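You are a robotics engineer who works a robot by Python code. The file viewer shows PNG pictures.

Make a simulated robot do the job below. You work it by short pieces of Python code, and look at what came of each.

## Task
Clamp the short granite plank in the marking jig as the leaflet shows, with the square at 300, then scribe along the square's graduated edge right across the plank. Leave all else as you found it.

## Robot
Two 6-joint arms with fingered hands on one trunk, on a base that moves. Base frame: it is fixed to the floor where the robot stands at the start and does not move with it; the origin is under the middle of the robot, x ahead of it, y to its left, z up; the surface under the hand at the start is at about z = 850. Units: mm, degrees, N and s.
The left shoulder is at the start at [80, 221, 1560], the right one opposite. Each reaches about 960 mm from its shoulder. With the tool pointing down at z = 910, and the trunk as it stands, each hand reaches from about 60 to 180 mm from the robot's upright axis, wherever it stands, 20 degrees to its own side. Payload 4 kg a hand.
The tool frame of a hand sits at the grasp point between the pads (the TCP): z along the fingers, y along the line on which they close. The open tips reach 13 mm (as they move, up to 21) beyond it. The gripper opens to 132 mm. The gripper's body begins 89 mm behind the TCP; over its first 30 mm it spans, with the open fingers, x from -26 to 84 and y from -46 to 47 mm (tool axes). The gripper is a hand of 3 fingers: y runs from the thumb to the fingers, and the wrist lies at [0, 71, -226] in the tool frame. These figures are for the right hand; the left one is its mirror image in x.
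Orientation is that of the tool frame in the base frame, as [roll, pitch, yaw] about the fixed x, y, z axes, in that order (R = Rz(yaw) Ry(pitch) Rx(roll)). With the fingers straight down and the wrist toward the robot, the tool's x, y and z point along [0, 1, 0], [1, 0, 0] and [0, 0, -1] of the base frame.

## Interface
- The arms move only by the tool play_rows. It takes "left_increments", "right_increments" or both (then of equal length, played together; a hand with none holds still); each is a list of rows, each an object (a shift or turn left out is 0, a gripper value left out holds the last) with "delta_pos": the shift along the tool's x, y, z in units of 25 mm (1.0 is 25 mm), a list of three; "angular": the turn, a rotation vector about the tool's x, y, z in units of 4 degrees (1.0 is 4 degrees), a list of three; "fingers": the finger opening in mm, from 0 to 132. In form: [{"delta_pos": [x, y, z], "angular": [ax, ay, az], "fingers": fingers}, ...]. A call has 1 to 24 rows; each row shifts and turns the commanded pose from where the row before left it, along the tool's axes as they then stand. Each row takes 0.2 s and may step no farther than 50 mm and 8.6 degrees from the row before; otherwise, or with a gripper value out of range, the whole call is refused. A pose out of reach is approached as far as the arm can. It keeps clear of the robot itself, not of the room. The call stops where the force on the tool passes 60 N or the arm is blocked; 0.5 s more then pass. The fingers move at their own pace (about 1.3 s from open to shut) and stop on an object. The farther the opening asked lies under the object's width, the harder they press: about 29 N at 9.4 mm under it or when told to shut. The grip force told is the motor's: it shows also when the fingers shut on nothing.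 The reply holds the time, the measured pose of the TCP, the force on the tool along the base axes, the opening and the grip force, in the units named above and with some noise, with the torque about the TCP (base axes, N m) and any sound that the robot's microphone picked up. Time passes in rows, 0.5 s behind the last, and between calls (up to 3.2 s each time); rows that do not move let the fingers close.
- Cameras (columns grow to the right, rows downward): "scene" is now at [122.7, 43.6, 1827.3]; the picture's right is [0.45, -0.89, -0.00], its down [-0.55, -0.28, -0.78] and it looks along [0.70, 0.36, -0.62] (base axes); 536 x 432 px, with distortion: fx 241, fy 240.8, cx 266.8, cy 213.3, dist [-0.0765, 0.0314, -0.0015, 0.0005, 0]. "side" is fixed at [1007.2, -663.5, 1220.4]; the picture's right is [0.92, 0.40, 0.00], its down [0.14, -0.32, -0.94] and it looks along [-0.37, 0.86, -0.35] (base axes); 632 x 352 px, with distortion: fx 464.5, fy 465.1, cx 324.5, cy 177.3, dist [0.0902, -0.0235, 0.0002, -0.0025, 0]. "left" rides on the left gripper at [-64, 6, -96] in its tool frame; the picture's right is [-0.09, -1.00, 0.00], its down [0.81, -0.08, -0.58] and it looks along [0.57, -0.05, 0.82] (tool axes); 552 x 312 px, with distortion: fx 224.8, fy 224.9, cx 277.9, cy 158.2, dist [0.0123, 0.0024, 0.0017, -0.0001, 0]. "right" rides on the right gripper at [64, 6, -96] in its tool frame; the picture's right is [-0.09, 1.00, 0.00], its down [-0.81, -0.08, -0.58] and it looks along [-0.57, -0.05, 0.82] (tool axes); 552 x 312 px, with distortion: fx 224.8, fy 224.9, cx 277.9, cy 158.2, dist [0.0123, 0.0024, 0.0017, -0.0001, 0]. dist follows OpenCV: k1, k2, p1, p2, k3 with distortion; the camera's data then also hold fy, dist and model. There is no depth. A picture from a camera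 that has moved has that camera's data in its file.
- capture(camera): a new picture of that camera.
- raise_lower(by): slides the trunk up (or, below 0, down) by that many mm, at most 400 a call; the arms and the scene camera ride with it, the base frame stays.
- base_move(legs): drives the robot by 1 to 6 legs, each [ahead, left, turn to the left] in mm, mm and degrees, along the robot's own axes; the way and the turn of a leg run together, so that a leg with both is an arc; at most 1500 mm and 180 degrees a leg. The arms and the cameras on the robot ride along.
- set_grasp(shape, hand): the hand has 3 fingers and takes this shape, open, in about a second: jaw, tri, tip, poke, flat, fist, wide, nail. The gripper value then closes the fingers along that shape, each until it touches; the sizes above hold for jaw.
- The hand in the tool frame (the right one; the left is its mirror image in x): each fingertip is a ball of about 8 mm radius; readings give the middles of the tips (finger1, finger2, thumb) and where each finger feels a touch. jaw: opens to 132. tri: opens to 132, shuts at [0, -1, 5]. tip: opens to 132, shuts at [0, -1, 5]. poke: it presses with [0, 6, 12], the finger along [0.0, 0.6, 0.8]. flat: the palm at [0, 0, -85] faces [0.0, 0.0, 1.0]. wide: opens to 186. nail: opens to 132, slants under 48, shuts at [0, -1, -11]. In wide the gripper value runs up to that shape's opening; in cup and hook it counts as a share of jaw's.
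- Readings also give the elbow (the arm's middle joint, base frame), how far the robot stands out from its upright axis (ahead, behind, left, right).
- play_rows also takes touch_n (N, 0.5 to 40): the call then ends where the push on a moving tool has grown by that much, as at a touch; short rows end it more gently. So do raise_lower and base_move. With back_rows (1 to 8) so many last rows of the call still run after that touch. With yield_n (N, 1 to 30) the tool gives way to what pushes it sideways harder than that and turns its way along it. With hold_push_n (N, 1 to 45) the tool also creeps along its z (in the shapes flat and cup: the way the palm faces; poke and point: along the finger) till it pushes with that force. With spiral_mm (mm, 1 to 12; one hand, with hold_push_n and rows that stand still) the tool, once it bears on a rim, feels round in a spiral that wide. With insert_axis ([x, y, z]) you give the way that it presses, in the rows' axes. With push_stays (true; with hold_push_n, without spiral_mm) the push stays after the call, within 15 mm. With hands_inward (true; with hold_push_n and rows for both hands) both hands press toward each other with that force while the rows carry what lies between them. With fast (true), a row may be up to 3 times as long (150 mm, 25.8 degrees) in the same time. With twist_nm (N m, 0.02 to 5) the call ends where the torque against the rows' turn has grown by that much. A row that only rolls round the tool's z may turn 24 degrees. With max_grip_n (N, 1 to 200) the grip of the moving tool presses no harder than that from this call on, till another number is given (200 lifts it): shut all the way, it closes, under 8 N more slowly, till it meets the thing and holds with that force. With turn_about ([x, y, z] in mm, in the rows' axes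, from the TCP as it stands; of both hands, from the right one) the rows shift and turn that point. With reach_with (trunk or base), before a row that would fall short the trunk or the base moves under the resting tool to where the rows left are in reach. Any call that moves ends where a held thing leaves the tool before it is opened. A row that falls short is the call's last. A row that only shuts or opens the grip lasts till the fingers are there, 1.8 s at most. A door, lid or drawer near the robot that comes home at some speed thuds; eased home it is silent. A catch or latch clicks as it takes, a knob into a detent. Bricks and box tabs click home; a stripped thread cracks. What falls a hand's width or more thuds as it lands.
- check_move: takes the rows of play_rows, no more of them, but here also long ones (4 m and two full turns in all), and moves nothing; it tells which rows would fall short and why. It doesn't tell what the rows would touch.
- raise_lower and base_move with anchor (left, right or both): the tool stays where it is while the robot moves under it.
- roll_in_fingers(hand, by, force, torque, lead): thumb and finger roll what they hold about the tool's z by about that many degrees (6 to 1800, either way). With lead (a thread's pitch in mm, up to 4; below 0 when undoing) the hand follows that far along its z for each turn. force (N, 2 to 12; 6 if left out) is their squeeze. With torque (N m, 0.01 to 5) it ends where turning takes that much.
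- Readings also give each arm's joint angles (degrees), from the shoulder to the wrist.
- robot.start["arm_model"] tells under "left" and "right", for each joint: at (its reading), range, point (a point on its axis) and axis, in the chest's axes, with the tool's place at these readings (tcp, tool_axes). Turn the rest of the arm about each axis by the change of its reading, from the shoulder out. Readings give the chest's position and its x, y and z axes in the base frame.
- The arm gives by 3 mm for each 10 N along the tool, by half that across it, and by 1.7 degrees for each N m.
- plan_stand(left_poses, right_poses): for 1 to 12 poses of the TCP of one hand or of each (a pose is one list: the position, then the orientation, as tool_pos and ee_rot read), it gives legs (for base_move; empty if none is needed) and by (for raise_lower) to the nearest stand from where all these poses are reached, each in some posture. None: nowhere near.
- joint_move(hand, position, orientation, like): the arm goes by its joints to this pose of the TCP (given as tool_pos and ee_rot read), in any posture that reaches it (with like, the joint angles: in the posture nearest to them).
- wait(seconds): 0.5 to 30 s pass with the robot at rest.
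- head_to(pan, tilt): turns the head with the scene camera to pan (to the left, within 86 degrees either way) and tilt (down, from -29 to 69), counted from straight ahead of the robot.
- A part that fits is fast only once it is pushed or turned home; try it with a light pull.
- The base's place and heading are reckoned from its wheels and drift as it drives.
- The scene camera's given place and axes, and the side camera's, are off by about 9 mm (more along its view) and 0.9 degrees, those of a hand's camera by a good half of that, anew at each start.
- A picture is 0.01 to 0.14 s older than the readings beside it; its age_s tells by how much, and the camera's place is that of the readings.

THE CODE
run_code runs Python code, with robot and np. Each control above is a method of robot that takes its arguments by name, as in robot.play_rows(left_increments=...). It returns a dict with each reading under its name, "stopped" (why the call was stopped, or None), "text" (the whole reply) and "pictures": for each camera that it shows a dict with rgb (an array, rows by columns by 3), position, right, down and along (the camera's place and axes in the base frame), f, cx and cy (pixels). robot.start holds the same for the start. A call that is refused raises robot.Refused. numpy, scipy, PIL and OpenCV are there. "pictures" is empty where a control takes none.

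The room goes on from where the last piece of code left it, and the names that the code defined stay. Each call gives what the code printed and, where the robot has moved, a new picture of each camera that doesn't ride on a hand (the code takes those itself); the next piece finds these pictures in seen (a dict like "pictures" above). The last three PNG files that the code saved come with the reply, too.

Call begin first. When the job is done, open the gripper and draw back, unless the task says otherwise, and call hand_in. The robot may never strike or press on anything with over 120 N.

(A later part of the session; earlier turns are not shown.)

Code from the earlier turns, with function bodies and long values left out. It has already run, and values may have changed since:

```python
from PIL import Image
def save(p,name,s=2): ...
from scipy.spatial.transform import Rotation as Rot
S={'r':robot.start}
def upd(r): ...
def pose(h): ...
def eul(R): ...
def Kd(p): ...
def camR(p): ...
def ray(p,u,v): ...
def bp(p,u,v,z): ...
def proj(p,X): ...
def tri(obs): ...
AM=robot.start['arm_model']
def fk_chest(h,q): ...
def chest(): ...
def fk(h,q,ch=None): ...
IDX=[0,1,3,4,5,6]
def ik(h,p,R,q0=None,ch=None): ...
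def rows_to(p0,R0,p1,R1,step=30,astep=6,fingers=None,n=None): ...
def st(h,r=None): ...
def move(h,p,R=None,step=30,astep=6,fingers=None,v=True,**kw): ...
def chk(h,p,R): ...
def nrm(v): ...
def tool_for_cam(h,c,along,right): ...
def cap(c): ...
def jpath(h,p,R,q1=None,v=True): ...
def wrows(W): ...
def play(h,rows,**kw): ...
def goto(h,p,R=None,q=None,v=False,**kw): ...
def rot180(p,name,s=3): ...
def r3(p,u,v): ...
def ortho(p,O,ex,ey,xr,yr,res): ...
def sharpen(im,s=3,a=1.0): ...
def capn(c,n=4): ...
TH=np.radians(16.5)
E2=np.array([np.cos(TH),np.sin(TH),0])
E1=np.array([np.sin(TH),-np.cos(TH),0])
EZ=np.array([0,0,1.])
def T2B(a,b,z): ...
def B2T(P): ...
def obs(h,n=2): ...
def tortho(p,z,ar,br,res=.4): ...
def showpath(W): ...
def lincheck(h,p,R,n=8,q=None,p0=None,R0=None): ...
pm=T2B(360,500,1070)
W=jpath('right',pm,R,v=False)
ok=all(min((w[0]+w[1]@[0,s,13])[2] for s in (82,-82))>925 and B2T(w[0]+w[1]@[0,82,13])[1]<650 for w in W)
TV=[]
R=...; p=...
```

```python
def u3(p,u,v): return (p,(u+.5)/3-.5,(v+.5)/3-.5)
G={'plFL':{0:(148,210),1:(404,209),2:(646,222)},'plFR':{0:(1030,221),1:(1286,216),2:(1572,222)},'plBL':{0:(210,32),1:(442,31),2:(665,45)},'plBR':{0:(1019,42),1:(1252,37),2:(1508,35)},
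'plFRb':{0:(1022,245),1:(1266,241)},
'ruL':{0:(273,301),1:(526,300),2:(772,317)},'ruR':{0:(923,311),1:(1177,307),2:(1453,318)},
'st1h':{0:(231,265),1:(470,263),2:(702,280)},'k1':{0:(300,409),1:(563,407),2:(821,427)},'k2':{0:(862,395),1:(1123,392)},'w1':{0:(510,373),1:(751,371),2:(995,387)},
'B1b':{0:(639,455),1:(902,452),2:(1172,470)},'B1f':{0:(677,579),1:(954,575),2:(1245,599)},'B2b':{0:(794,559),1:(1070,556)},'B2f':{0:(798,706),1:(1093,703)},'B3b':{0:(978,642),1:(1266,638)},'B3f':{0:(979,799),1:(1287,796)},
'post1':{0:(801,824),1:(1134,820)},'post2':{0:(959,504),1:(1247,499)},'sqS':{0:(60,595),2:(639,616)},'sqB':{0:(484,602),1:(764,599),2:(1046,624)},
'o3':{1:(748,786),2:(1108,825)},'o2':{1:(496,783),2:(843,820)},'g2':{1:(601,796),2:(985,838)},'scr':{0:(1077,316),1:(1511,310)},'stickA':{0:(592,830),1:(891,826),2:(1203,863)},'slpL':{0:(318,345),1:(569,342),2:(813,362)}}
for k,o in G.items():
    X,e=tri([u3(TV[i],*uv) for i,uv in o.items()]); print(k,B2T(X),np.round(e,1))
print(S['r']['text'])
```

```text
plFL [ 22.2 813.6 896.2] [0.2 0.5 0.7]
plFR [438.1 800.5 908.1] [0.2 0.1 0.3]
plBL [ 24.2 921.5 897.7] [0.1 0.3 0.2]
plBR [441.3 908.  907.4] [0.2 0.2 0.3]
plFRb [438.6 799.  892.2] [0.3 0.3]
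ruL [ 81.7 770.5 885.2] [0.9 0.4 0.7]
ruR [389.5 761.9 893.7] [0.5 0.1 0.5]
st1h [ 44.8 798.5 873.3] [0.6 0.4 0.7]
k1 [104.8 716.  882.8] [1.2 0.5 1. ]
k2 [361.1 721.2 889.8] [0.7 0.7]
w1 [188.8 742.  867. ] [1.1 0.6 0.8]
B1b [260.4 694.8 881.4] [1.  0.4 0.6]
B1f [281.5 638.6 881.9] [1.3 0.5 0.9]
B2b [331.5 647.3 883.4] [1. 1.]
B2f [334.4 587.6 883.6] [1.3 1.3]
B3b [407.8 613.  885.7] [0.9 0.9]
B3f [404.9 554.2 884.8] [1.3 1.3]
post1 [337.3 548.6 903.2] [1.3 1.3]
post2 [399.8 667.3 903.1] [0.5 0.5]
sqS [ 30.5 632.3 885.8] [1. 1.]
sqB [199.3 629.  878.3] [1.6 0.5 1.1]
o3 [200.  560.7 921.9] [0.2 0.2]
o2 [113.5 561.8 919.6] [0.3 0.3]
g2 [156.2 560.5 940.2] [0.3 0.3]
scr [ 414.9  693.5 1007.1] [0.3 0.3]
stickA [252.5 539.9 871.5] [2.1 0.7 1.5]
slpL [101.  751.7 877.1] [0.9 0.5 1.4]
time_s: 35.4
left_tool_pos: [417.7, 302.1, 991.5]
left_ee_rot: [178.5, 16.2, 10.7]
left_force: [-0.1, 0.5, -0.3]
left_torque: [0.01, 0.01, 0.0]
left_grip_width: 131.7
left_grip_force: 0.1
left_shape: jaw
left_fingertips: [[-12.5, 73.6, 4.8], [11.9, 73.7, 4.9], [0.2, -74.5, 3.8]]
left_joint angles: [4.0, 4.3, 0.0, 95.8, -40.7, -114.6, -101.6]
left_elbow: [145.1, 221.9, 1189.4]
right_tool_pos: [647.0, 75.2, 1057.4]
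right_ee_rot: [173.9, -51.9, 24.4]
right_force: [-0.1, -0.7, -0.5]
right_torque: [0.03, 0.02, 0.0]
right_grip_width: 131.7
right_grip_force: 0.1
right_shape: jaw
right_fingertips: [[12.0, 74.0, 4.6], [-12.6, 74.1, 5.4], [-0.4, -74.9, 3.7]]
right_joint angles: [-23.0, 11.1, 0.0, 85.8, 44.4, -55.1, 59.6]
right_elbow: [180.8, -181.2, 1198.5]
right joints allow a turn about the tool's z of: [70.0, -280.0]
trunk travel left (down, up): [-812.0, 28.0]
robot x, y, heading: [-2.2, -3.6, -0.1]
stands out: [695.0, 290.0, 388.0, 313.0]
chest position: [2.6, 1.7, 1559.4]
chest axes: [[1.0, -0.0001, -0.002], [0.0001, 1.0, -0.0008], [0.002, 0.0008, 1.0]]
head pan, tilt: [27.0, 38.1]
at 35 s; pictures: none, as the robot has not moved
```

```python
def rotm(a,t):
    a=a/np.linalg.norm(a); K=np.array([[0,-a[2],a[1]],[a[2],0,-a[0]],[-a[1],a[0],0]]); return np.eye(3)+np.sin(t)*K+(1-np.cos(t))*K@K
# left-arm model, right = mirror
m=AM['left']; AX=np.array(m['axis']); PT=np.array(m['point']); AT=np.array(m['at']); RT0=np.array(m['tool_axes']).T
u_,s_,vt_=np.linalg.svd(RT0); RT0=u_@vt_
WOFF=RT0.T@(PT[5]-np.array(m['tcp'])); print(WOFF)
RG=np.array(m['range'])
def ang2(v): return np.arctan2(v[2],v[0])
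L1=np.linalg.norm(PT[3]-PT[1]); L2=np.linalg.norm(PT[5]-PT[3]); A1=ang2(PT[3]-PT[1]); A2=ang2(PT[5]-PT[3])
def wrap(x): return (x+180)%360-180
def aik_c(h,p,R):
    # p,R in chest frame; returns list of (q,margin)
    if h=='right':
        M=np.diag([1,-1,1.]); p=M@p; R=M@R@np.diag([-1,1,1.])
    w=p+R@WOFF-PT[1]; q1=np.arctan2(w[1],w[0]); r=np.hypot(w[0],w[1]); d=np.hypot(r,w[2])
    if d>L1+L2 or d<abs(L1-L2): return []
    be=np.arccos((d*d-L1*L1-L2*L2)/(2*L1*L2)); a1=np.arctan2(w[2],r)-np.arctan2(L2*np.sin(be),L1+L2*np.cos(be))
    d2=a1-A1; d3=be-(A2-A1)
    Rw=(rotm(np.array([0,0,1.]),q1)@rotm(AX[1],d2+d3)).T@R@RT0.T
    a4,a5,a6=[nrm(AX[i]) for i in (4,5,6)]
    t=Rw@a6; c=np.clip(t@a4,-1,1); th0=np.arctan2(np.cross(a4,a6)@a5,a4@a6); out=[]
    for s in (1,-1):
        d5=s*np.arccos(c)-th0; v=rotm(a5,d5)@a6
        vp=v-a4*(v@a4); tp=t-a4*(t@a4); d4=np.arctan2(np.cross(vp,tp)@a4,vp@tp)
        Rr=(rotm(a4,d4)@rotm(a5,d5)).T@Rw; d6=np.arctan2(np.cross(a5,Rr@a5)@a6,a5@(Rr@a5))
        q=wrap(AT+np.degrees([q1,d2,0,d3,d4,d5,d6])); q[2]=0
        mg=np.minimum(q-RG[:,0],RG[:,1]-q); mg[3]-=12
        out.append((q,float(mg[IDX].min())))
    return out
def aik(h,p,R,ch=None):
    c,C=ch or chest(); return aik_c(h,C.T@(np.array(p)-c),C.T@R)
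for h in ['left','right']: print(aik(h,*pose(h)),S['r'][h+'_joint angles'])
def Rdown(psi):
    # psi: direction of tool y, degrees from E2 counter-clockwise (to the left)
    y=np.cos(np.radians(psi))*E2-np.sin(np.radians(psi))*E1; z=-EZ; return np.array([np.cross(y,z),y,z]).T
def chT(a,b,z,hd=0): return T2B(a,b,z),rotm(EZ,TH+np.radians(hd))
def best(h,P,psi,ch):
    o=aik(h,T2B(*P),Rdown(psi),ch); return max([m for q,m in o]+[-99])
picks={'B1':(271,667,875,20),'B2':(333,617,875,3),'B3':(406,583,875,-3),'o1':(26,561,900,0),'o3':(200,561,900,0),'post2':(400,667,885,0),'k2':(361,721,875,0),'w1':(189,742,865,0),'st1':(45,760,868,0),'scr':(415,694,950,0)}
places={'b1':(-453,550,880,0),'b3':(-137,550,880,0),'hL':(-534,549,895,0),'hBL':(-472,617,895,0),'qL':(-453,435,900,0),'qR':(-137,435,900,0)}
for a0 in [-270,-150,0]:
  for z0 in [1560,1450,1350]:
    ch=chT(a0,45,z0); print('---',a0,z0)
    for psi in (90,-90):
        print(' R',psi,' '.join(f"{k}:{min(best('right',P[:3],psi+P[3],ch),best('right',(P[0],P[1],P[2]+110),psi+P[3],ch)):.0f}" for k,P in {**picks,**places}.items()))
    for psi in (90,-90):
        print(' L',psi,' '.join(f"{k}:{min(best('left',P[:3],psi+P[3],ch),best('left',(P[0],P[1],P[2]+110),psi+P[3],ch)):.0f}" for k,P in {**picks,**places}.items()))
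```

```text
[   0.    70.7 -225.6]
[(array([  3.8,   5.2,   0. ,  94.4, 139.4, 114.4,  78.7]), 0.5648248620691447), (array([   3.8,    5.2,    0. ,   94.4,  -40.6, -114.4, -101.3]), 0.5687912549526715)] [4.0, 4.3, 0.0, 95.8, -40.7, -114.6, -101.6]
[(array([ -22.7,   11.8,    0. ,   84.4, -135.1,   54.8, -121.2]), 28.924414699101504), (array([-22.7,  11.8,   0. ,  84.4,  44.9, -54.8,  58.8]), 50.64118744809065)] [-23.0, 11.1, 0.0, 85.8, 44.4, -55.1, 59.6]
--- -270 1560
 R 90 B1:-99 B2:-99 B3:-99 o1:16 o3:30 post2:-99 k2:-99 w1:-99 st1:-99 scr:-99 b1:-99 b3:5 hL:-99 hBL:-99 qL:-10 qR:-3
 R -90 B1:-99 B2:-99 B3:-99 o1:4 o3:-1 post2:-99 k2:-99 w1:-99 st1:-99 scr:-99 b1:19 b3:19 hL:-99 hBL:-99 qL:37 qR:16
 L 90 B1:-99 B2:-99 B3:-99 o1:-99 o3:-99 post2:-99 k2:-99 w1:-99 st1:-99 scr:-99 b1:15 b3:33 hL:6 hBL:15 qL:10 qR:38
 L -90 B1:-99 B2:-99 B3:-99 o1:-99 o3:-99 post2:-99 k2:-99 w1:-99 st1:-99 scr:-99 b1:9 b3:-99 hL:13 hBL:12 qL:1 qR:-12
--- -270 1450
 R 90 B1:36 B2:35 B3:26 o1:3 o3:16 post2:-99 k2:-99 w1:-99 st1:-99 scr:-99 b1:-99 b3:-8 hL:-99 hBL:-99 qL:-25 qR:-17
 R -90 B1:-99 B2:-99 B3:-99 o1:-8 o3:-15 post2:-99 k2:-99 w1:-99 st1:-99 scr:-99 b1:32 b3:6 hL:36 hBL:30 qL:27 qR:1
 L 90 B1:-99 B2:-99 B3:-99 o1:21 o3:-99 post2:-99 k2:-99 w1:-99 st1:-99 scr:-99 b1:1 b3:27 hL:-6 hBL:2 qL:-4 qR:23
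 L -90 B1:-99 B2:-99 B3:-99 o1:-99 o3:-99 post2:-99 k2:-99 w1:-99 st1:-99 scr:-99 b1:-4 b3:-12 hL:0 hBL:-0 qL:-12 qR:-26
--- -270 1350
 R 90 B1:27 B2:23 B3:26 o1:-8 o3:5 post2:20 k2:-99 w1:21 st1:12 scr:8 b1:-20 b3:-17 hL:-99 hBL:-99 qL:-35 qR:-26
 R -90 B1:-99 B2:-12 B3:-99 o1:-18 o3:-24 post2:-99 k2:-99 w1:-99 st1:5 scr:-99 b1:20 b3:-6 hL:26 hBL:24 qL:13 qR:-12
 L 90 B1:-99 B2:-99 B3:-99 o1:30 o3:-99 post2:-99 k2:-99 w1:-99 st1:-99 scr:-99 b1:-9 b3:15 hL:-16 hBL:-8 qL:-16 qR:9
 L -90 B1:-99 B2:-99 B3:-99 o1:-99 o3:-99 post2:-99 k2:-99 w1:-99 st1:-99 scr:-99 b1:-14 b3:-23 hL:-10 hBL:-10 qL:-22 qR:-36
--- -150 1560
 R 90 B1:19 B2:25 B3:21 o1:6 o3:20 post2:-99 k2:-99 w1:-99 st1:-99 scr:-99 b1:-99 b3:1 hL:-99 hBL:-99 qL:-99 qR:-11
 R -90 B1:-99 B2:-99 B3:-99 o1:13 o3:1 post2:-99 k2:-99 w1:-99 st1:-99 scr:-99 b1:-99 b3:29 hL:-99 hBL:-99 qL:24 qR:25
 L 90 B1:-99 B2:-99 B3:-99 o1:26 o3:-99 post2:-99 k2:-99 w1:-99 st1:-99 scr:-99 b1:6 b3:31 hL:-0 hBL:8 qL:-3 qR:27
 L -90 B1:-99 B2:-99 B3:-99 o1:-99 o3:-99 post2:-99 k2:-99 w1:-99 st1:-99 scr:-99 b1:18 b3:0 hL:23 hBL:21 qL:15 qR:-12
--- -150 1450
 R 90 B1:30 B2:24 B3:26 o1:-6 o3:7 post2:29 k2:-99 w1:0 st1:-99 scr:27 b1:-99 b3:-13 hL:-99 hBL:-99 qL:-99 qR:-25
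 R -90 B1:-99 B2:-7 B3:-7 o1:0 o3:-11 post2:-99 k2:-99 w1:-99 st1:-99 scr:-99 b1:14 b3:15 hL:-99 hBL:-99 qL:25 qR:11
 L 90 B1:-99 B2:-99 B3:-99 o1:29 o3:-99 post2:-99 k2:-99 w1:-99 st1:-99 scr:-99 b1:-7 b3:17 hL:-13 hBL:-5 qL:-16 qR:13
 L -90 B1:-99 B2:-99 B3:-99 o1:-10 o3:-99 post2:-99 k2:-99 w1:-99 st1:-99 scr:-99 b1:5 b3:-13 hL:10 hBL:8 qL:1 qR:-26
--- -150 1350
 R 90 B1:18 B2:13 B3:14 o1:-16 o3:-4 post2:19 k2:22 w1:12 st1:6 scr:17 b1:-99 b3:-23 hL:-99 hBL:-99 qL:-24 qR:-33
 R -90 B1:-20 B2:-18 B3:-18 o1:-10 o3:-20 post2:-8 k2:-99 w1:2 st1:8 scr:-99 b1:32 b3:3 hL:-99 hBL:-99 qL:20 qR:-2
 L 90 B1:-99 B2:-99 B3:-99 o1:17 o3:23 post2:-99 k2:-99 w1:-99 st1:-99 scr:-99 b1:-17 b3:5 hL:-22 hBL:-14 qL:-26 qR:0
 L -90 B1:-99 B2:-99 B3:-99 o1:-21 o3:-99 post2:-99 k2:-99 w1:-99 st1:-99 scr:-99 b1:-6 b3:-23 hL:-2 hBL:-3 qL:-12 qR:-34
--- 0 1560
 R 90 B1:28 B2:26 B3:27 o1:-1 o3:8 post2:10 k2:-99 w1:-99 st1:-99 scr:24 b1:-99 b3:-99 hL:-99 hBL:-99 qL:-99 qR:-12
 R -90 B1:-99 B2:9 B3:6 o1:26 o3:11 post2:-99 k2:-99 w1:-99 st1:-99 scr:-99 b1:-99 b3:32 hL:-99 hBL:-99 qL:-99 qR:39
 L 90 B1:-99 B2:-99 B3:-99 o1:30 o3:16 post2:-99 k2:-99 w1:-99 st1:-99 scr:-99 b1:0 b3:19 hL:-99 hBL:-99 qL:-12 qR:15
 L -90 B1:-99 B2:-99 B3:-99 o1:-1 o3:-99 post2:-99 k2:-99 w1:-99 st1:-99 scr:-99 b1:31 b3:6 hL:36 hBL:33 qL:26 qR:-3
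--- 0 1450
 R 90 B1:20 B2:12 B3:13 o1:-14 o3:-5 post2:18 k2:20 w1:-99 st1:-99 scr:14 b1:-99 b3:-12 hL:-99 hBL:-99 qL:-99 qR:-26
 R -90 B1:-6 B2:-5 B3:-7 o1:12 o3:-2 post2:-1 k2:-99 w1:3 st1:-99 scr:-4 b1:-99 b3:28 hL:-99 hBL:-99 qL:-99 qR:24
 L 90 B1:-99 B2:-99 B3:-99 o1:16 o3:31 post2:-99 k2:-99 w1:-99 st1:-99 scr:-99 b1:-13 b3:5 hL:-15 hBL:-8 qL:-26 qR:1
 L -90 B1:-99 B2:-99 B3:-99 o1:-15 o3:-99 post2:-99 k2:-99 w1:-99 st1:-99 scr:-99 b1:17 b3:-7 hL:22 hBL:19 qL:13 qR:-16
--- 0 1350
 R 90 B1:9 B2:2 B3:2 o1:-23 o3:-14 post2:7 k2:10 w1:4 st1:-99 scr:4 b1:-99 b3:-23 hL:-99 hBL:-99 qL:-99 qR:-36
 R -90 B1:-16 B2:-15 B3:-17 o1:1 o3:-12 post2:-11 k2:-3 w1:7 st1:18 scr:-13 b1:-99 b3:15 hL:-99 hBL:-99 qL:10 qR:10
 L 90 B1:6 B2:-99 B3:-99 o1:5 o3:19 post2:-99 k2:-99 w1:-99 st1:9 scr:-99 b1:-23 b3:-6 hL:-25 hBL:-18 qL:-34 qR:-12
 L -90 B1:-99 B2:-99 B3:-99 o1:-24 o3:-20 post2:-99 k2:-99 w1:-99 st1:-99 scr:-99 b1:5 b3:-17 hL:10 hBL:8 qL:0 qR:-26
at 35 s; pictures: none, as the robot has not moved
```

```python
def ikb(h,p,R,q0=None,ch=None):
    o=aik(h,p,R,ch)
    if not o: return None,-99
    q0=np.array(S['r'][h+'_joint angles']) if q0 is None else q0
    return min(o,key=lambda s:np.abs(s[0]-q0).sum())
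qp=np.array([15,-15,0,130,-30,-70,-40.])
pp,Rp,pts=fk('left',qp); print(B2T(pp),eul(Rp),[B2T(x) for x in pts])
W=jpath('left',pp,Rp,qp,v=False); showpath(W)
```

```text
[-218.8  609.5 1188.7] [119.57799117296074, -50.783276634285976, 76.28208965689306] [array([-191.8,  136.6, 1663.1]), array([-191.6,  136.8, 1559.5]), array([-192.3,  107.8, 1450.8]), array([-192.7,   77. , 1187.3]), array([-189.7,  192.2, 1199.4]), array([-184.3,  402.7, 1298. ]), array([-216. ,  449.4, 1256.5])]
[-171.   486.3  991.5] [-89.4 475.  981.1] [-252.7  490.3  977. ]
[-178.4  512.3  992.8] [-96.1 509.  982.7] [-259.9  513.8  977. ]
[-184.9  538.3 1003.6] [-102.3  543.2  996.7] [-265.8  537.2  984.9]
[-191.   562.5 1024.1] [-108.9  574.8 1023.2] [-270.6  559.5 1000.9]
[-197.1  583.2 1053.8] [-116.5  601.3 1061.4] [-274.8  579.4 1024.8]
[-203.7  598.8 1092. ] [-125.6  620.4 1110. ] [-278.6  595.9 1056.3]
[-210.9  607.9 1137.5] [-136.5  630.1 1166.9] [-282.1  607.9 1094.9]
[-218.8  609.5 1188.7] [-149.3  629.  1229.7] [-285.6  614.6 1139.5]
[-218.8  609.5 1188.7] [-149.3  629.  1229.7] [-285.6  614.6 1139.5]
at 35 s; pictures: none, as the robot has not moved
```

```python
play('left',wrows(W)); print(st('left'))
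ims=[]
for pan,tilt in [(80,50),(-70,50)]:
    r=upd(robot.head_to(pan=pan,tilt=tilt)); p=cap('scene'); ims.append(p)
Image.fromarray(np.hstack([p['rgb'] for p in ims])).resize((536*3,int(432*1.5)),Image.LANCZOS).save('a0.png')
upd(robot.head_to(pan=0,tilt=60));
```

```text
left pos [519.1, 382.8, 1190.7] rot [119.9, -50.8, 76.0] F [-0.8, 0.6, -0.1] T [-0.02, 0.01, -0.02] w 131.7 gf 0.1 q [15.6, -15.7, 0.0, 131.3, -29.6, -70.2, -40.7] stop None
at 45 s; pictures: scene, side, a0.png
```

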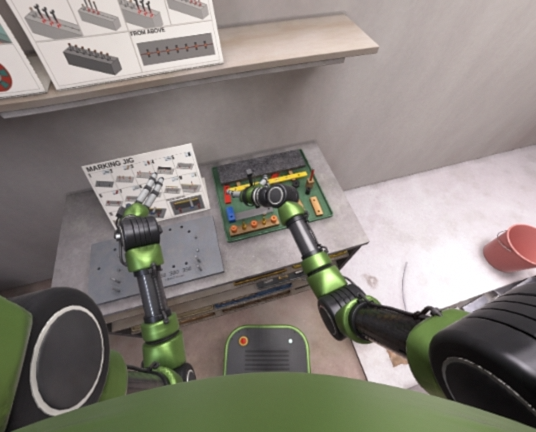

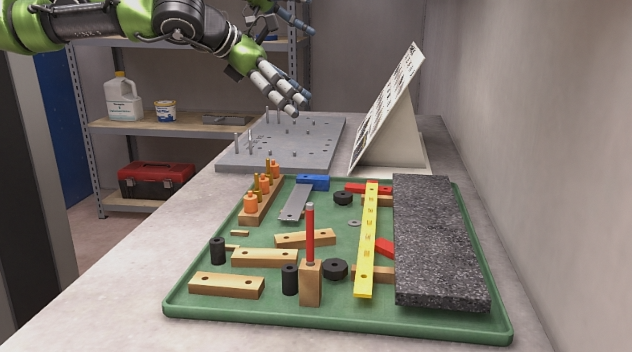

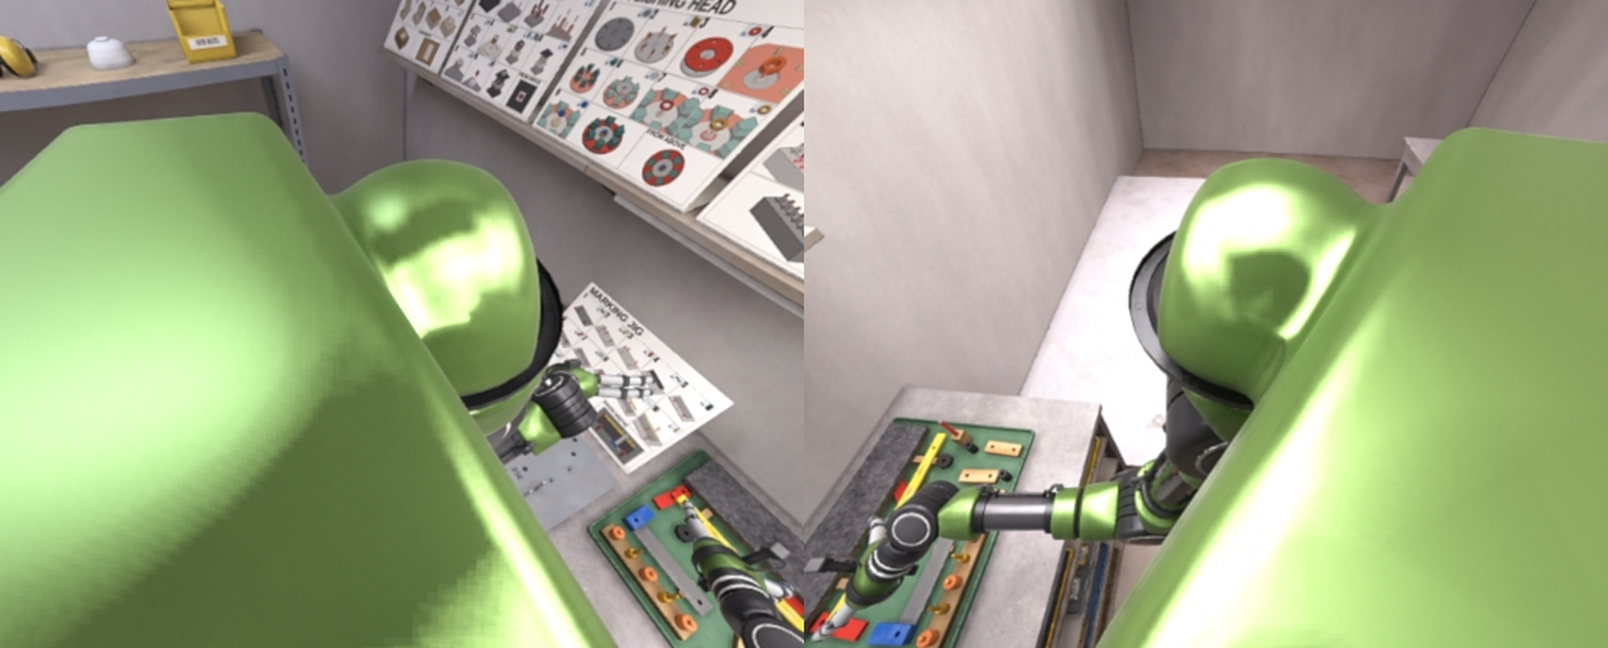

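```python
def basepos():
    x,y,hd=S['r']['robot x, y, heading']; P=B2T([x,y,0]); return P[0],P[1],hd-np.degrees(TH)
def drive(a,b=None,hd=0,**kw):
    x,y,h=S['r']['robot x, y, heading']; a0,b0,h0=basepos(); b=b0 if b is None else b
    d=T2B(a,b,0)-np.array([x,y,0]); c,s=np.cos(np.radians(h)),np.sin(np.radians(h))
    leg=[float(c*d[0]+s*d[1]),float(-s*d[0]+c*d[1]),0.]
    legs=[]
    if np.hypot(*leg[:2])>2: legs.append(leg)
    if abs(hd-h0)>0.4: legs.append([0,0,float(hd-h0)])
    if not legs: return
    r=upd(robot.base_move(legs=legs,**kw)); print('base',np.round(basepos(),1),r['stopped'],[l for l in r['text'].split('\n') if 'bump' in l or 'sound' in l]); return r
r=upd(robot.base_move(legs=[[0,0,16.6]])); print(basepos(),r['stopped'])
drive(-400,0)
print(S['r']['text'])
```

```text
(np.float64(-0.6709594572137719), np.float64(-2.6172148186145137), np.float64(-0.1999999999999993)) None
base [-395.9    2.7    0.5] None []
time_s: 49.2
left_tool_pos: [273.8, 899.5, 1193.0]
left_ee_rot: [119.8, -51.0, 93.0]
left_force: [-0.3, 0.4, 0.2]
left_torque: [0.0, -0.01, -0.01]
left_grip_width: 131.7
left_grip_force: 0.1
left_shape: jaw
left_fingertips: [[-12.5, 73.6, 4.8], [11.9, 73.7, 4.9], [0.2, -74.5, 3.8]]
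left_joint angles: [15.5, -15.7, 0.0, 131.3, -29.7, -70.2, -40.7]
left_elbow: [-155.1, 580.9, 1190.0]
right_tool_pos: [484.1, 641.5, 1058.6]
right_ee_rot: [174.3, -51.8, 41.2]
right_force: [0.4, 0.2, -0.7]
right_torque: [0.03, -0.02, 0.05]
right_grip_width: 131.7
right_grip_force: 0.0
right_shape: jaw
right_fingertips: [[12.0, 74.0, 4.6], [-12.6, 74.1, 5.4], [-0.4, -74.9, 3.7]]
right_joint angles: [-22.9, 11.2, 0.0, 85.7, 44.7, -55.2, 59.4]
right_elbow: [110.6, 265.1, 1200.1]
trunk travel left (down, up): [-812.0, 28.0]
robot x, y, heading: [-109.9, 380.4, 17.0]
stands out: [695.0, 290.0, 455.0, 317.0]
chest position: [-110.3, 381.6, 1559.1]
chest axes: [[0.9562, 0.2928, -0.0016], [-0.2928, 0.9562, 0.0014], [0.0019, -0.0009, 1.0]]
head pan, tilt: [0.0, 60.0]
at 49 s; pictures: scene, side
```

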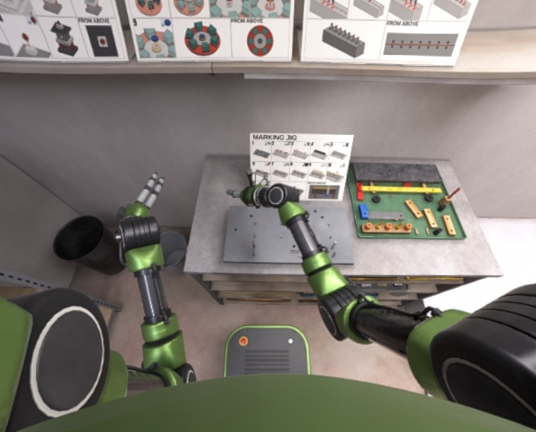

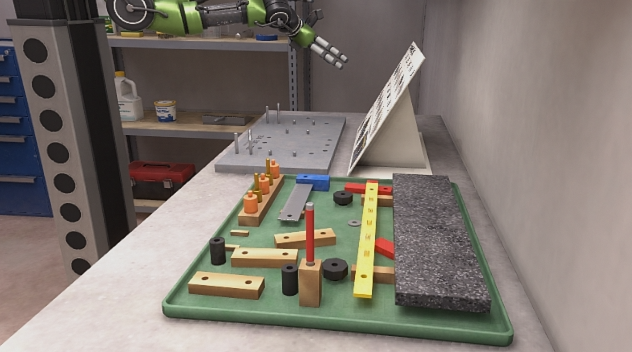

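```python
s2=seen['scene']
for n,(u,v,z) in dict(tabFL=(184,272,850),tabFR=(503,275,850),legL=(221,304,0),cab=(300,303,100),baseF=(268,325,250),baseL=(225,360,250),baseR=(310,360,250),shelfleg=(122,308,0),bin=(178,265,200)).items(): print(n,B2T(bp(s2,u,v,z)))
def jpath(h,p,R,q1=None,v=False):
    q0=np.array(S['r'][h+'_joint angles'])
    q1,mg=ikb(h,np.array(p,float),R,q1 if q1 is not None else q0)
    if mg<-2: print('IK fail',mg,q1); return None
    P0,R0=pose(h); f0=fk(h,q0); f1=fk(h,q1)
    n=1
    d0=Rot.from_matrix(R0@f0[1].T).as_rotvec(); d1=Rot.from_matrix(R@f1[1].T).as_rotvec()
    while True:
        W=[fk(h,q0+(q1-q0)*i/n)[:2] for i in range(n+1)]
        W=[(w[0]+(P0-f0[0])*(1-i/n)+(p-f1[0])*i/n,Rot.from_rotvec(d0*(1-i/n)+d1*i/n).as_matrix()@w[1]) for i,w in enumerate(W)]
        if max(np.linalg.norm(W[i+1][0]-W[i][0]) for i in range(n))<38 and max(np.degrees(Rot.from_matrix(W[i][1].T@W[i+1][1]).magnitude()) for i in range(n))<7: break
        n+=1
    return W
def lowest(W): return min((w[0]+w[1]@np.array(c))[2] for w in W for c in ([0,82,13],[0,-84,13],[0,0,13]))
def goto(h,p,R=None,q=None,zmin=940,**kw):
    R=pose(h)[1] if R is None else R
    W=jpath(h,np.array(p,float),R,q)
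    if W is None: raise Exception('no ik')
    if lowest(W)<zmin: showpath(W); raise Exception('too low %.0f'%lowest(W))
    return play(h,wrows(W),**kw)
cands=[]
for psi in [-120,-90,-45,0,45,90]:
  for (a,b,z,tx,ty) in [(-240,560,1000,0,0),(-240,560,990,20,0),(-200,560,1000,0,-25),(-280,560,1030,15,-20)]:
    R=Rdown(psi)@Rot.from_euler('xy',[-tx,ty],degrees=True).as_matrix()
    q,mg=ikb('right',T2B(a,b,z),R); print(psi,tx,ty,q,round(mg))
```

```text
tabFL [-734.   373.4  850. ]
tabFR [566.  364.1 850. ]
legL [-730.1  385.8    0. ]
cab [-178.5  382.9  100. ]
baseF [-393.8  230.7  250. ]
baseL [-633.    43.1  250. ]
baseR [-157.6   48.1  250. ]
shelfleg [-1447.1   337.8     0. ]
bin [-1016.1   605.6   200. ]
-120 0 0 [  0.4  10.    0.   91.1  34.2 -80.3 120.6] 35
-120 20 0 [ -7.9  17.2   0.   81.3  15.5 -86.  129. ] 29
-120 0 -25 [  9.8  24.8   0.   66.3  45.9 -95.2 122.7] 20
-120 15 -20 [ -5.1  27.    0.   70.7  31.8 -97.  134.3] 18
-90 0 0 [  1.5  15.5   0.   83.6  40.4 -97.7  95.2] 17
-90 20 0 [ -8.1  16.4   0.   82.4  19.8 -95.5 101.2] 20
-90 0 -25 [   5.3   33.8    0.    51.7   40.3 -108.7   99.8] 6
-90 15 -20 [  -8.8   30.8    0.    64.5   29.4 -108.5  110.1] 7
-45 0 0 [  -0.8   23.9    0.    71.2   32.7 -120.8   57. ] -6
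-45 20 0 [  -7.9   15.1    0.    84.2   17.  -110.9   57.9] 4
-45 0 -25 [  -3.3   39.3    0.    41.8   18.9 -123.6   62.5] -9
-45 15 -20 [ -15.1   30.2    0.    65.5   15.1 -124.2   70.5] -9
0 0 0 [  -5.9   28.3    0.    64.2    5.5 -132.4    8.7] -17
0 20 0 [  -7.    14.5    0.    85.1    2.9 -119.5    8.6] -5
0 0 -25 [ -11.5   30.6    0.    57.   -14.3 -131.9   16.1] -17
0 15 -20 [ -19.9   22.8    0.    77.3  -10.9 -130.4   20.1] -15
45 0 0 [ -11.4   26.     0.    67.9  -25.9 -126.3  -42.5] -11
45 20 0 [  -6.1   14.8    0.    84.7  -13.6 -114.9  -42.5] 0
45 0 -25 [ -16.2   16.     0.    79.4  -42.2 -118.6  -32.2] -4
45 15 -20 [ -20.6   12.9    0.    91.5  -31.1 -117.9  -31. ] -3
90 0 0 [ -14.9   18.4    0.    79.4  -40.2 -106.   -83.3] 9
90 20 0 [  -5.6   15.9    0.    83.1  -20.3 -100.7  -87.4] 14
90 0 -25 [-13.    2.2   0.   97.  -44.7 -87.2 -70. ] 28
90 15 -20 [-15.1   5.9   0.  100.6 -29.6 -93.9 -75.3] 21
at 49 s; pictures: none, as the robot has not moved
```

```python
CV=[]
for psi,a,b,z,tx,ty in [(-90,-240,560,1000,0,0),(-90,-240,580,965,0,0),(-90,-300,560,1040,0,-20),(-120,-200,580,990,0,0),(-120,-300,560,1020,15,-20),(-60,-260,600,990,10,0),(-90,-380,570,985,0,0),(-90,-180,600,1000,-10,0)]:
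    R=Rdown(psi)@Rot.from_euler('xy',[-tx,ty],degrees=True).as_matrix()
    try: goto('right',T2B(a,b,z),R)
    except Exception as e: print(e); continue
    upd(robot.wait(seconds=0.5)); CV.append(obs('right',3)); print(st('right'))
def sheet(ims,name,cols=2,s=1.5):
    ims=[i if isinstance(i,np.ndarray) else i['rgb'] for i in ims]
    while len(ims)%cols: ims.append(ims[0]*0)
    im=np.vstack([np.hstack(ims[i:i+cols]) for i in range(0,len(ims),cols)])
    Image.fromarray(im).resize((int(im.shape[1]*s),int(im.shape[0]*s)),Image.LANCZOS).save(name)
sheet(CV,'a0.png',2,1.3)
```

```text
right pos [469.3, 390.8, 1000.1] rot [179.9, -0.3, 16.7] F [1.1, -0.9, -0.9] T [-0.02, -0.01, 0.02] w 131.7 gf 0.0 q [1.4, 14.8, 0.0, 84.9, 40.3, -97.8, 95.2] stop None
right pos [487.9, 395.4, 963.2] rot [179.9, 0.2, 16.2] F [0.6, -0.3, -0.1] T [0.03, 0.02, 0.0] w 131.7 gf 0.1 q [1.5, 18.3, 0.0, 74.0, 39.9, -92.3, 91.0] stop None
right pos [452.4, 448.8, 1042.4] rot [-179.9, 20.0, 16.6] F [0.0, -0.8, -0.3] T [0.01, 0.01, 0.02] w 131.7 gf 0.0 q [-4.8, 28.5, 0.0, 69.1, 44.1, -107.2, 112.5] stop None
right pos [499.5, 353.5, 988.1] rot [-179.9, 0.1, -13.3] F [0.1, -0.1, -0.9] T [-0.01, 0.01, 0.0] w 131.7 gf 0.0 q [5.9, 12.7, 0.0, 85.8, 36.4, -81.4, 114.3] stop None
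right pos [449.5, 448.6, 1020.7] rot [164.9, 20.1, -13.9] F [0.5, 0.3, -0.4] T [0.0, 0.0, -0.02] w 131.7 gf 0.1 q [-7.2, 26.5, 0.0, 70.4, 31.6, -94.9, 135.8] stop None
right pos [502.2, 418.1, 990.2] rot [169.9, -0.1, 46.9] F [-0.5, -0.4, -0.5] T [0.01, 0.01, 0.02] w 131.7 gf 0.0 q [-5.2, 24.3, 0.0, 70.8, 28.1, -106.3, 70.7] stop None
right pos [438.6, 527.3, 982.2] rot [179.7, -0.1, 16.4] F [0.5, 0.2, -0.7] T [0.0, -0.01, 0.0] w 131.7 gf 0.0 q [-14.6, 19.2, 0.0, 75.9, 38.2, -84.2, 104.9] stop None
right pos [525.1, 340.9, 999.1] rot [-169.6, 0.1, 16.6] F [1.0, -0.4, -0.5] T [0.0, 0.0, 0.0] w 131.7 gf 0.0 q [12.6, 23.5, 0.0, 69.3, 50.0, -101.2, 84.3] stop None
at 67 s; pictures: scene, side, a0.png
```

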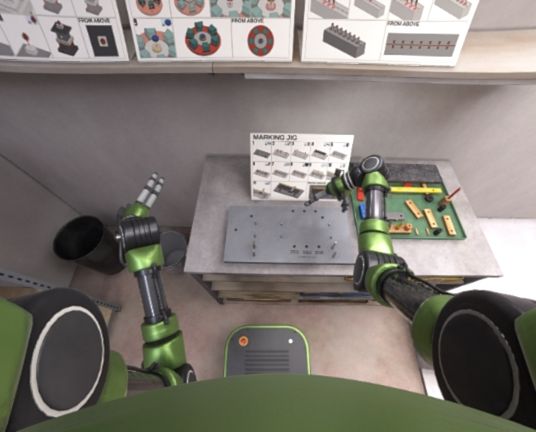

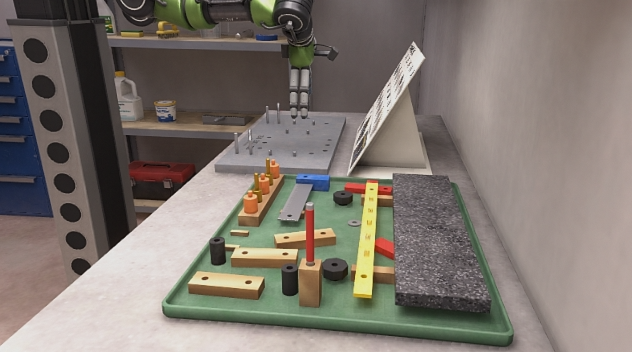

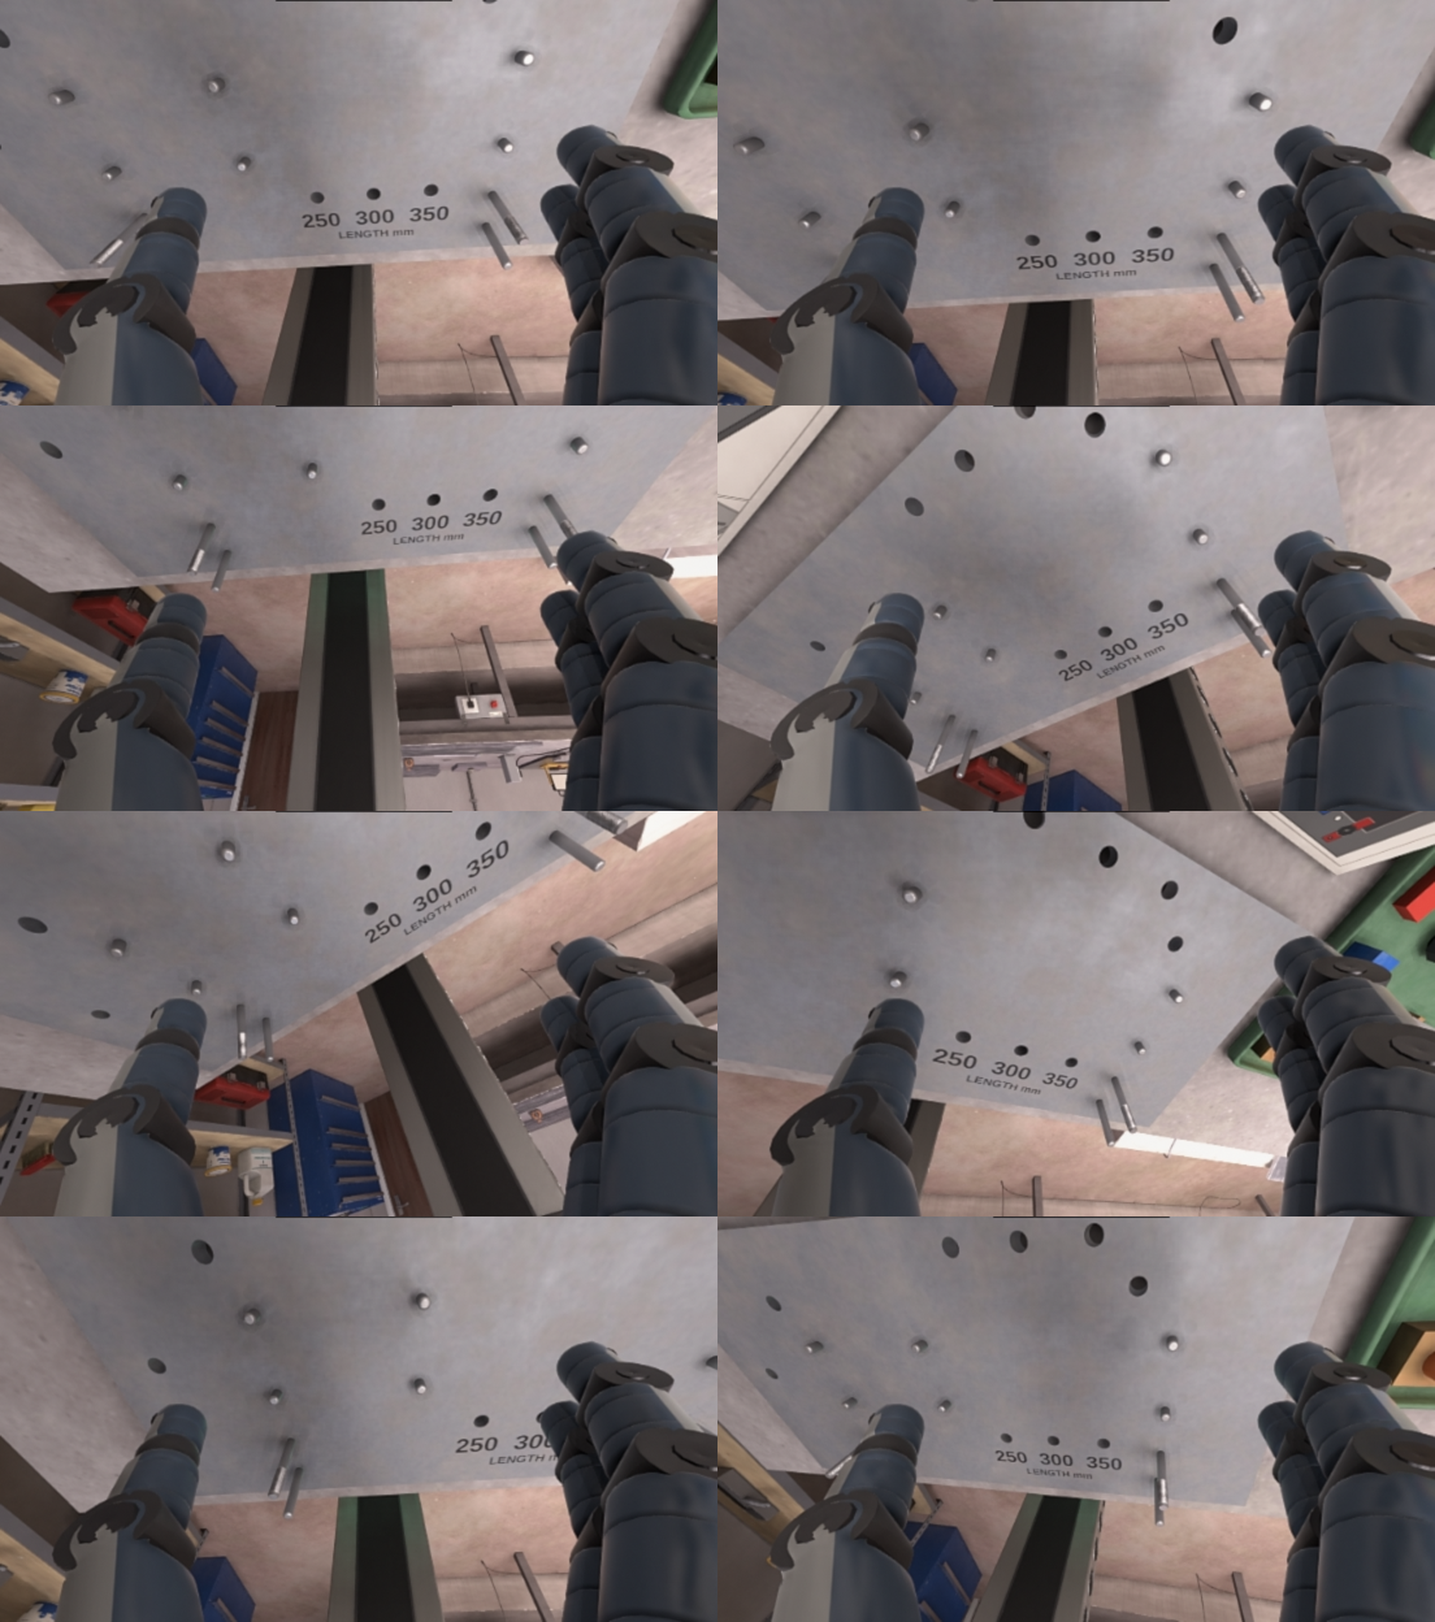

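```python
def Rt(psi,tx=0,ty=0): return Rdown(psi)@Rot.from_euler('xy',[-tx,ty],degrees=True).as_matrix()
for psi,a,b,z,tx,ty in [(-90,-240,600,1020,0,25),(0,-240,560,1060,40,0),(90,-240,560,1030,0,-25),(90,-220,560,990,0,-10),(120,-240,600,965,0,0),(90,-200,620,935,0,0),(90,-340,540,1020,10,-30),(90,-430,560,1010,10,-30)]:
    R=Rt(psi,tx,ty)
    try: goto('right',T2B(a,b,z),R,zmin=915 if z<950 else 940)
    except Exception as e: print(e); continue
    upd(robot.wait(seconds=0.5)); CV.append(obs('right',3)); print(st('right'))
sheet(CV[8:],'a0.png',2,1.3)
```

```text
right pos [506.2, 400.5, 1022.1] rot [180.0, -25.0, 16.4] F [1.9, -0.5, -0.4] T [0.0, 0.02, -0.02] w 131.7 gf 0.0 q [1.7, 6.1, 0.0, 96.3, 40.9, -80.9, 81.0] stop None
right pos [470.5, 390.5, 1060.9] rot [139.9, 0.1, 106.2] F [-0.9, 0.7, -0.2] T [-0.01, 0.01, 0.0] w 131.7 gf 0.1 q [-8.7, 3.3, 0.0, 108.7, 0.0, -111.7, 9.4] stop None
right pos [469.0, 389.6, 1029.1] rot [-180.0, 24.9, -163.3] F [-0.7, 0.6, 0.2] T [0.02, 0.03, -0.01] w 131.7 gf 0.1 q [-18.5, 3.6, 0.0, 100.6, -45.6, -94.3, -69.7] stop None
right pos [473.1, 369.5, 990.3] rot [-179.9, 10.0, -163.6] F [0.3, 0.0, -0.5] T [0.03, 0.02, 0.01] w 131.7 gf 0.1 q [-13.8, 10.2, 0.0, 88.8, -41.7, -98.4, -78.5] stop None
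right pos [506.3, 401.9, 966.0] rot [180.0, 0.1, -133.6] F [0.4, -0.2, 0.4] T [0.04, -0.01, -0.02] w 131.7 gf 0.1 q [-13.8, 18.0, 0.0, 74.7, -38.7, -82.0, -103.7] stop None
right pos [539.1, 367.3, 934.9] rot [-179.7, -0.2, -163.2] F [0.8, 0.3, -0.2] T [0.0, 0.04, 0.02] w 131.7 gf 0.1 q [-9.2, 28.2, 0.0, 53.7, -39.6, -89.9, -77.7] stop None
[-199.1  621.2  934.9] [-281.   620.7  921.5] [-117.   621.6  922.3]
[-227.3  616.2  940.3] [-309.3  616.2  927.7] [-145.3  618.6  926.9]
[-254.1  607.5  949.2] [-336.4  607.8  938.2] [-172.5  611.9  934.7]
[-279.2  595.2  961.7] [-361.8  595.7  952.9] [-198.1  601.7  945.5]
[-302.2  579.7  977.7] [-385.   580.   971.7] [-221.6  588.4  959.5]
[-322.5  561.2  997.2] [-405.5  561.1  994.5] [-242.9  572.2  976.5]
[-340.  540. 1020.] [-423.   539.3 1021.2] [-261.5  553.5  996.6]
[-340.  540. 1020.] [-423.   539.3 1021.2] [-261.5  553.5  996.6]
too low 921
[-199.1  621.2  934.9] [-281.   620.7  921.5] [-117.   621.6  922.3]
[-235.   622.   941.1] [-317.   621.8  927.9] [-153.   624.1  928.3]
[-270.6  619.4  948.8] [-352.7  619.6  936.6] [-188.8  623.3  935.3]
[-305.4  613.6  958.1] [-387.7  614.   947.5] [-223.9  619.2  943.5]
[-339.1  604.6  969. ] [-421.7  605.   960.5] [-258.   612.1  952.7]
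[-371.3  592.5  981.2] [-454.1  592.8  975.5] [-290.9  601.9  963. ]
[-401.7  577.6  995. ] [-484.7  577.5  992.4] [-322.1  589.   974.3]
[-430.  560. 1010.] [-513.   559.3 1011.2] [-351.5  573.5  986.6]
[-430.  560. 1010.] [-513.   559.3 1011.2] [-351.5  573.5  986.6]
too low 921
at 83 s; pictures: scene, side, a0.png
```

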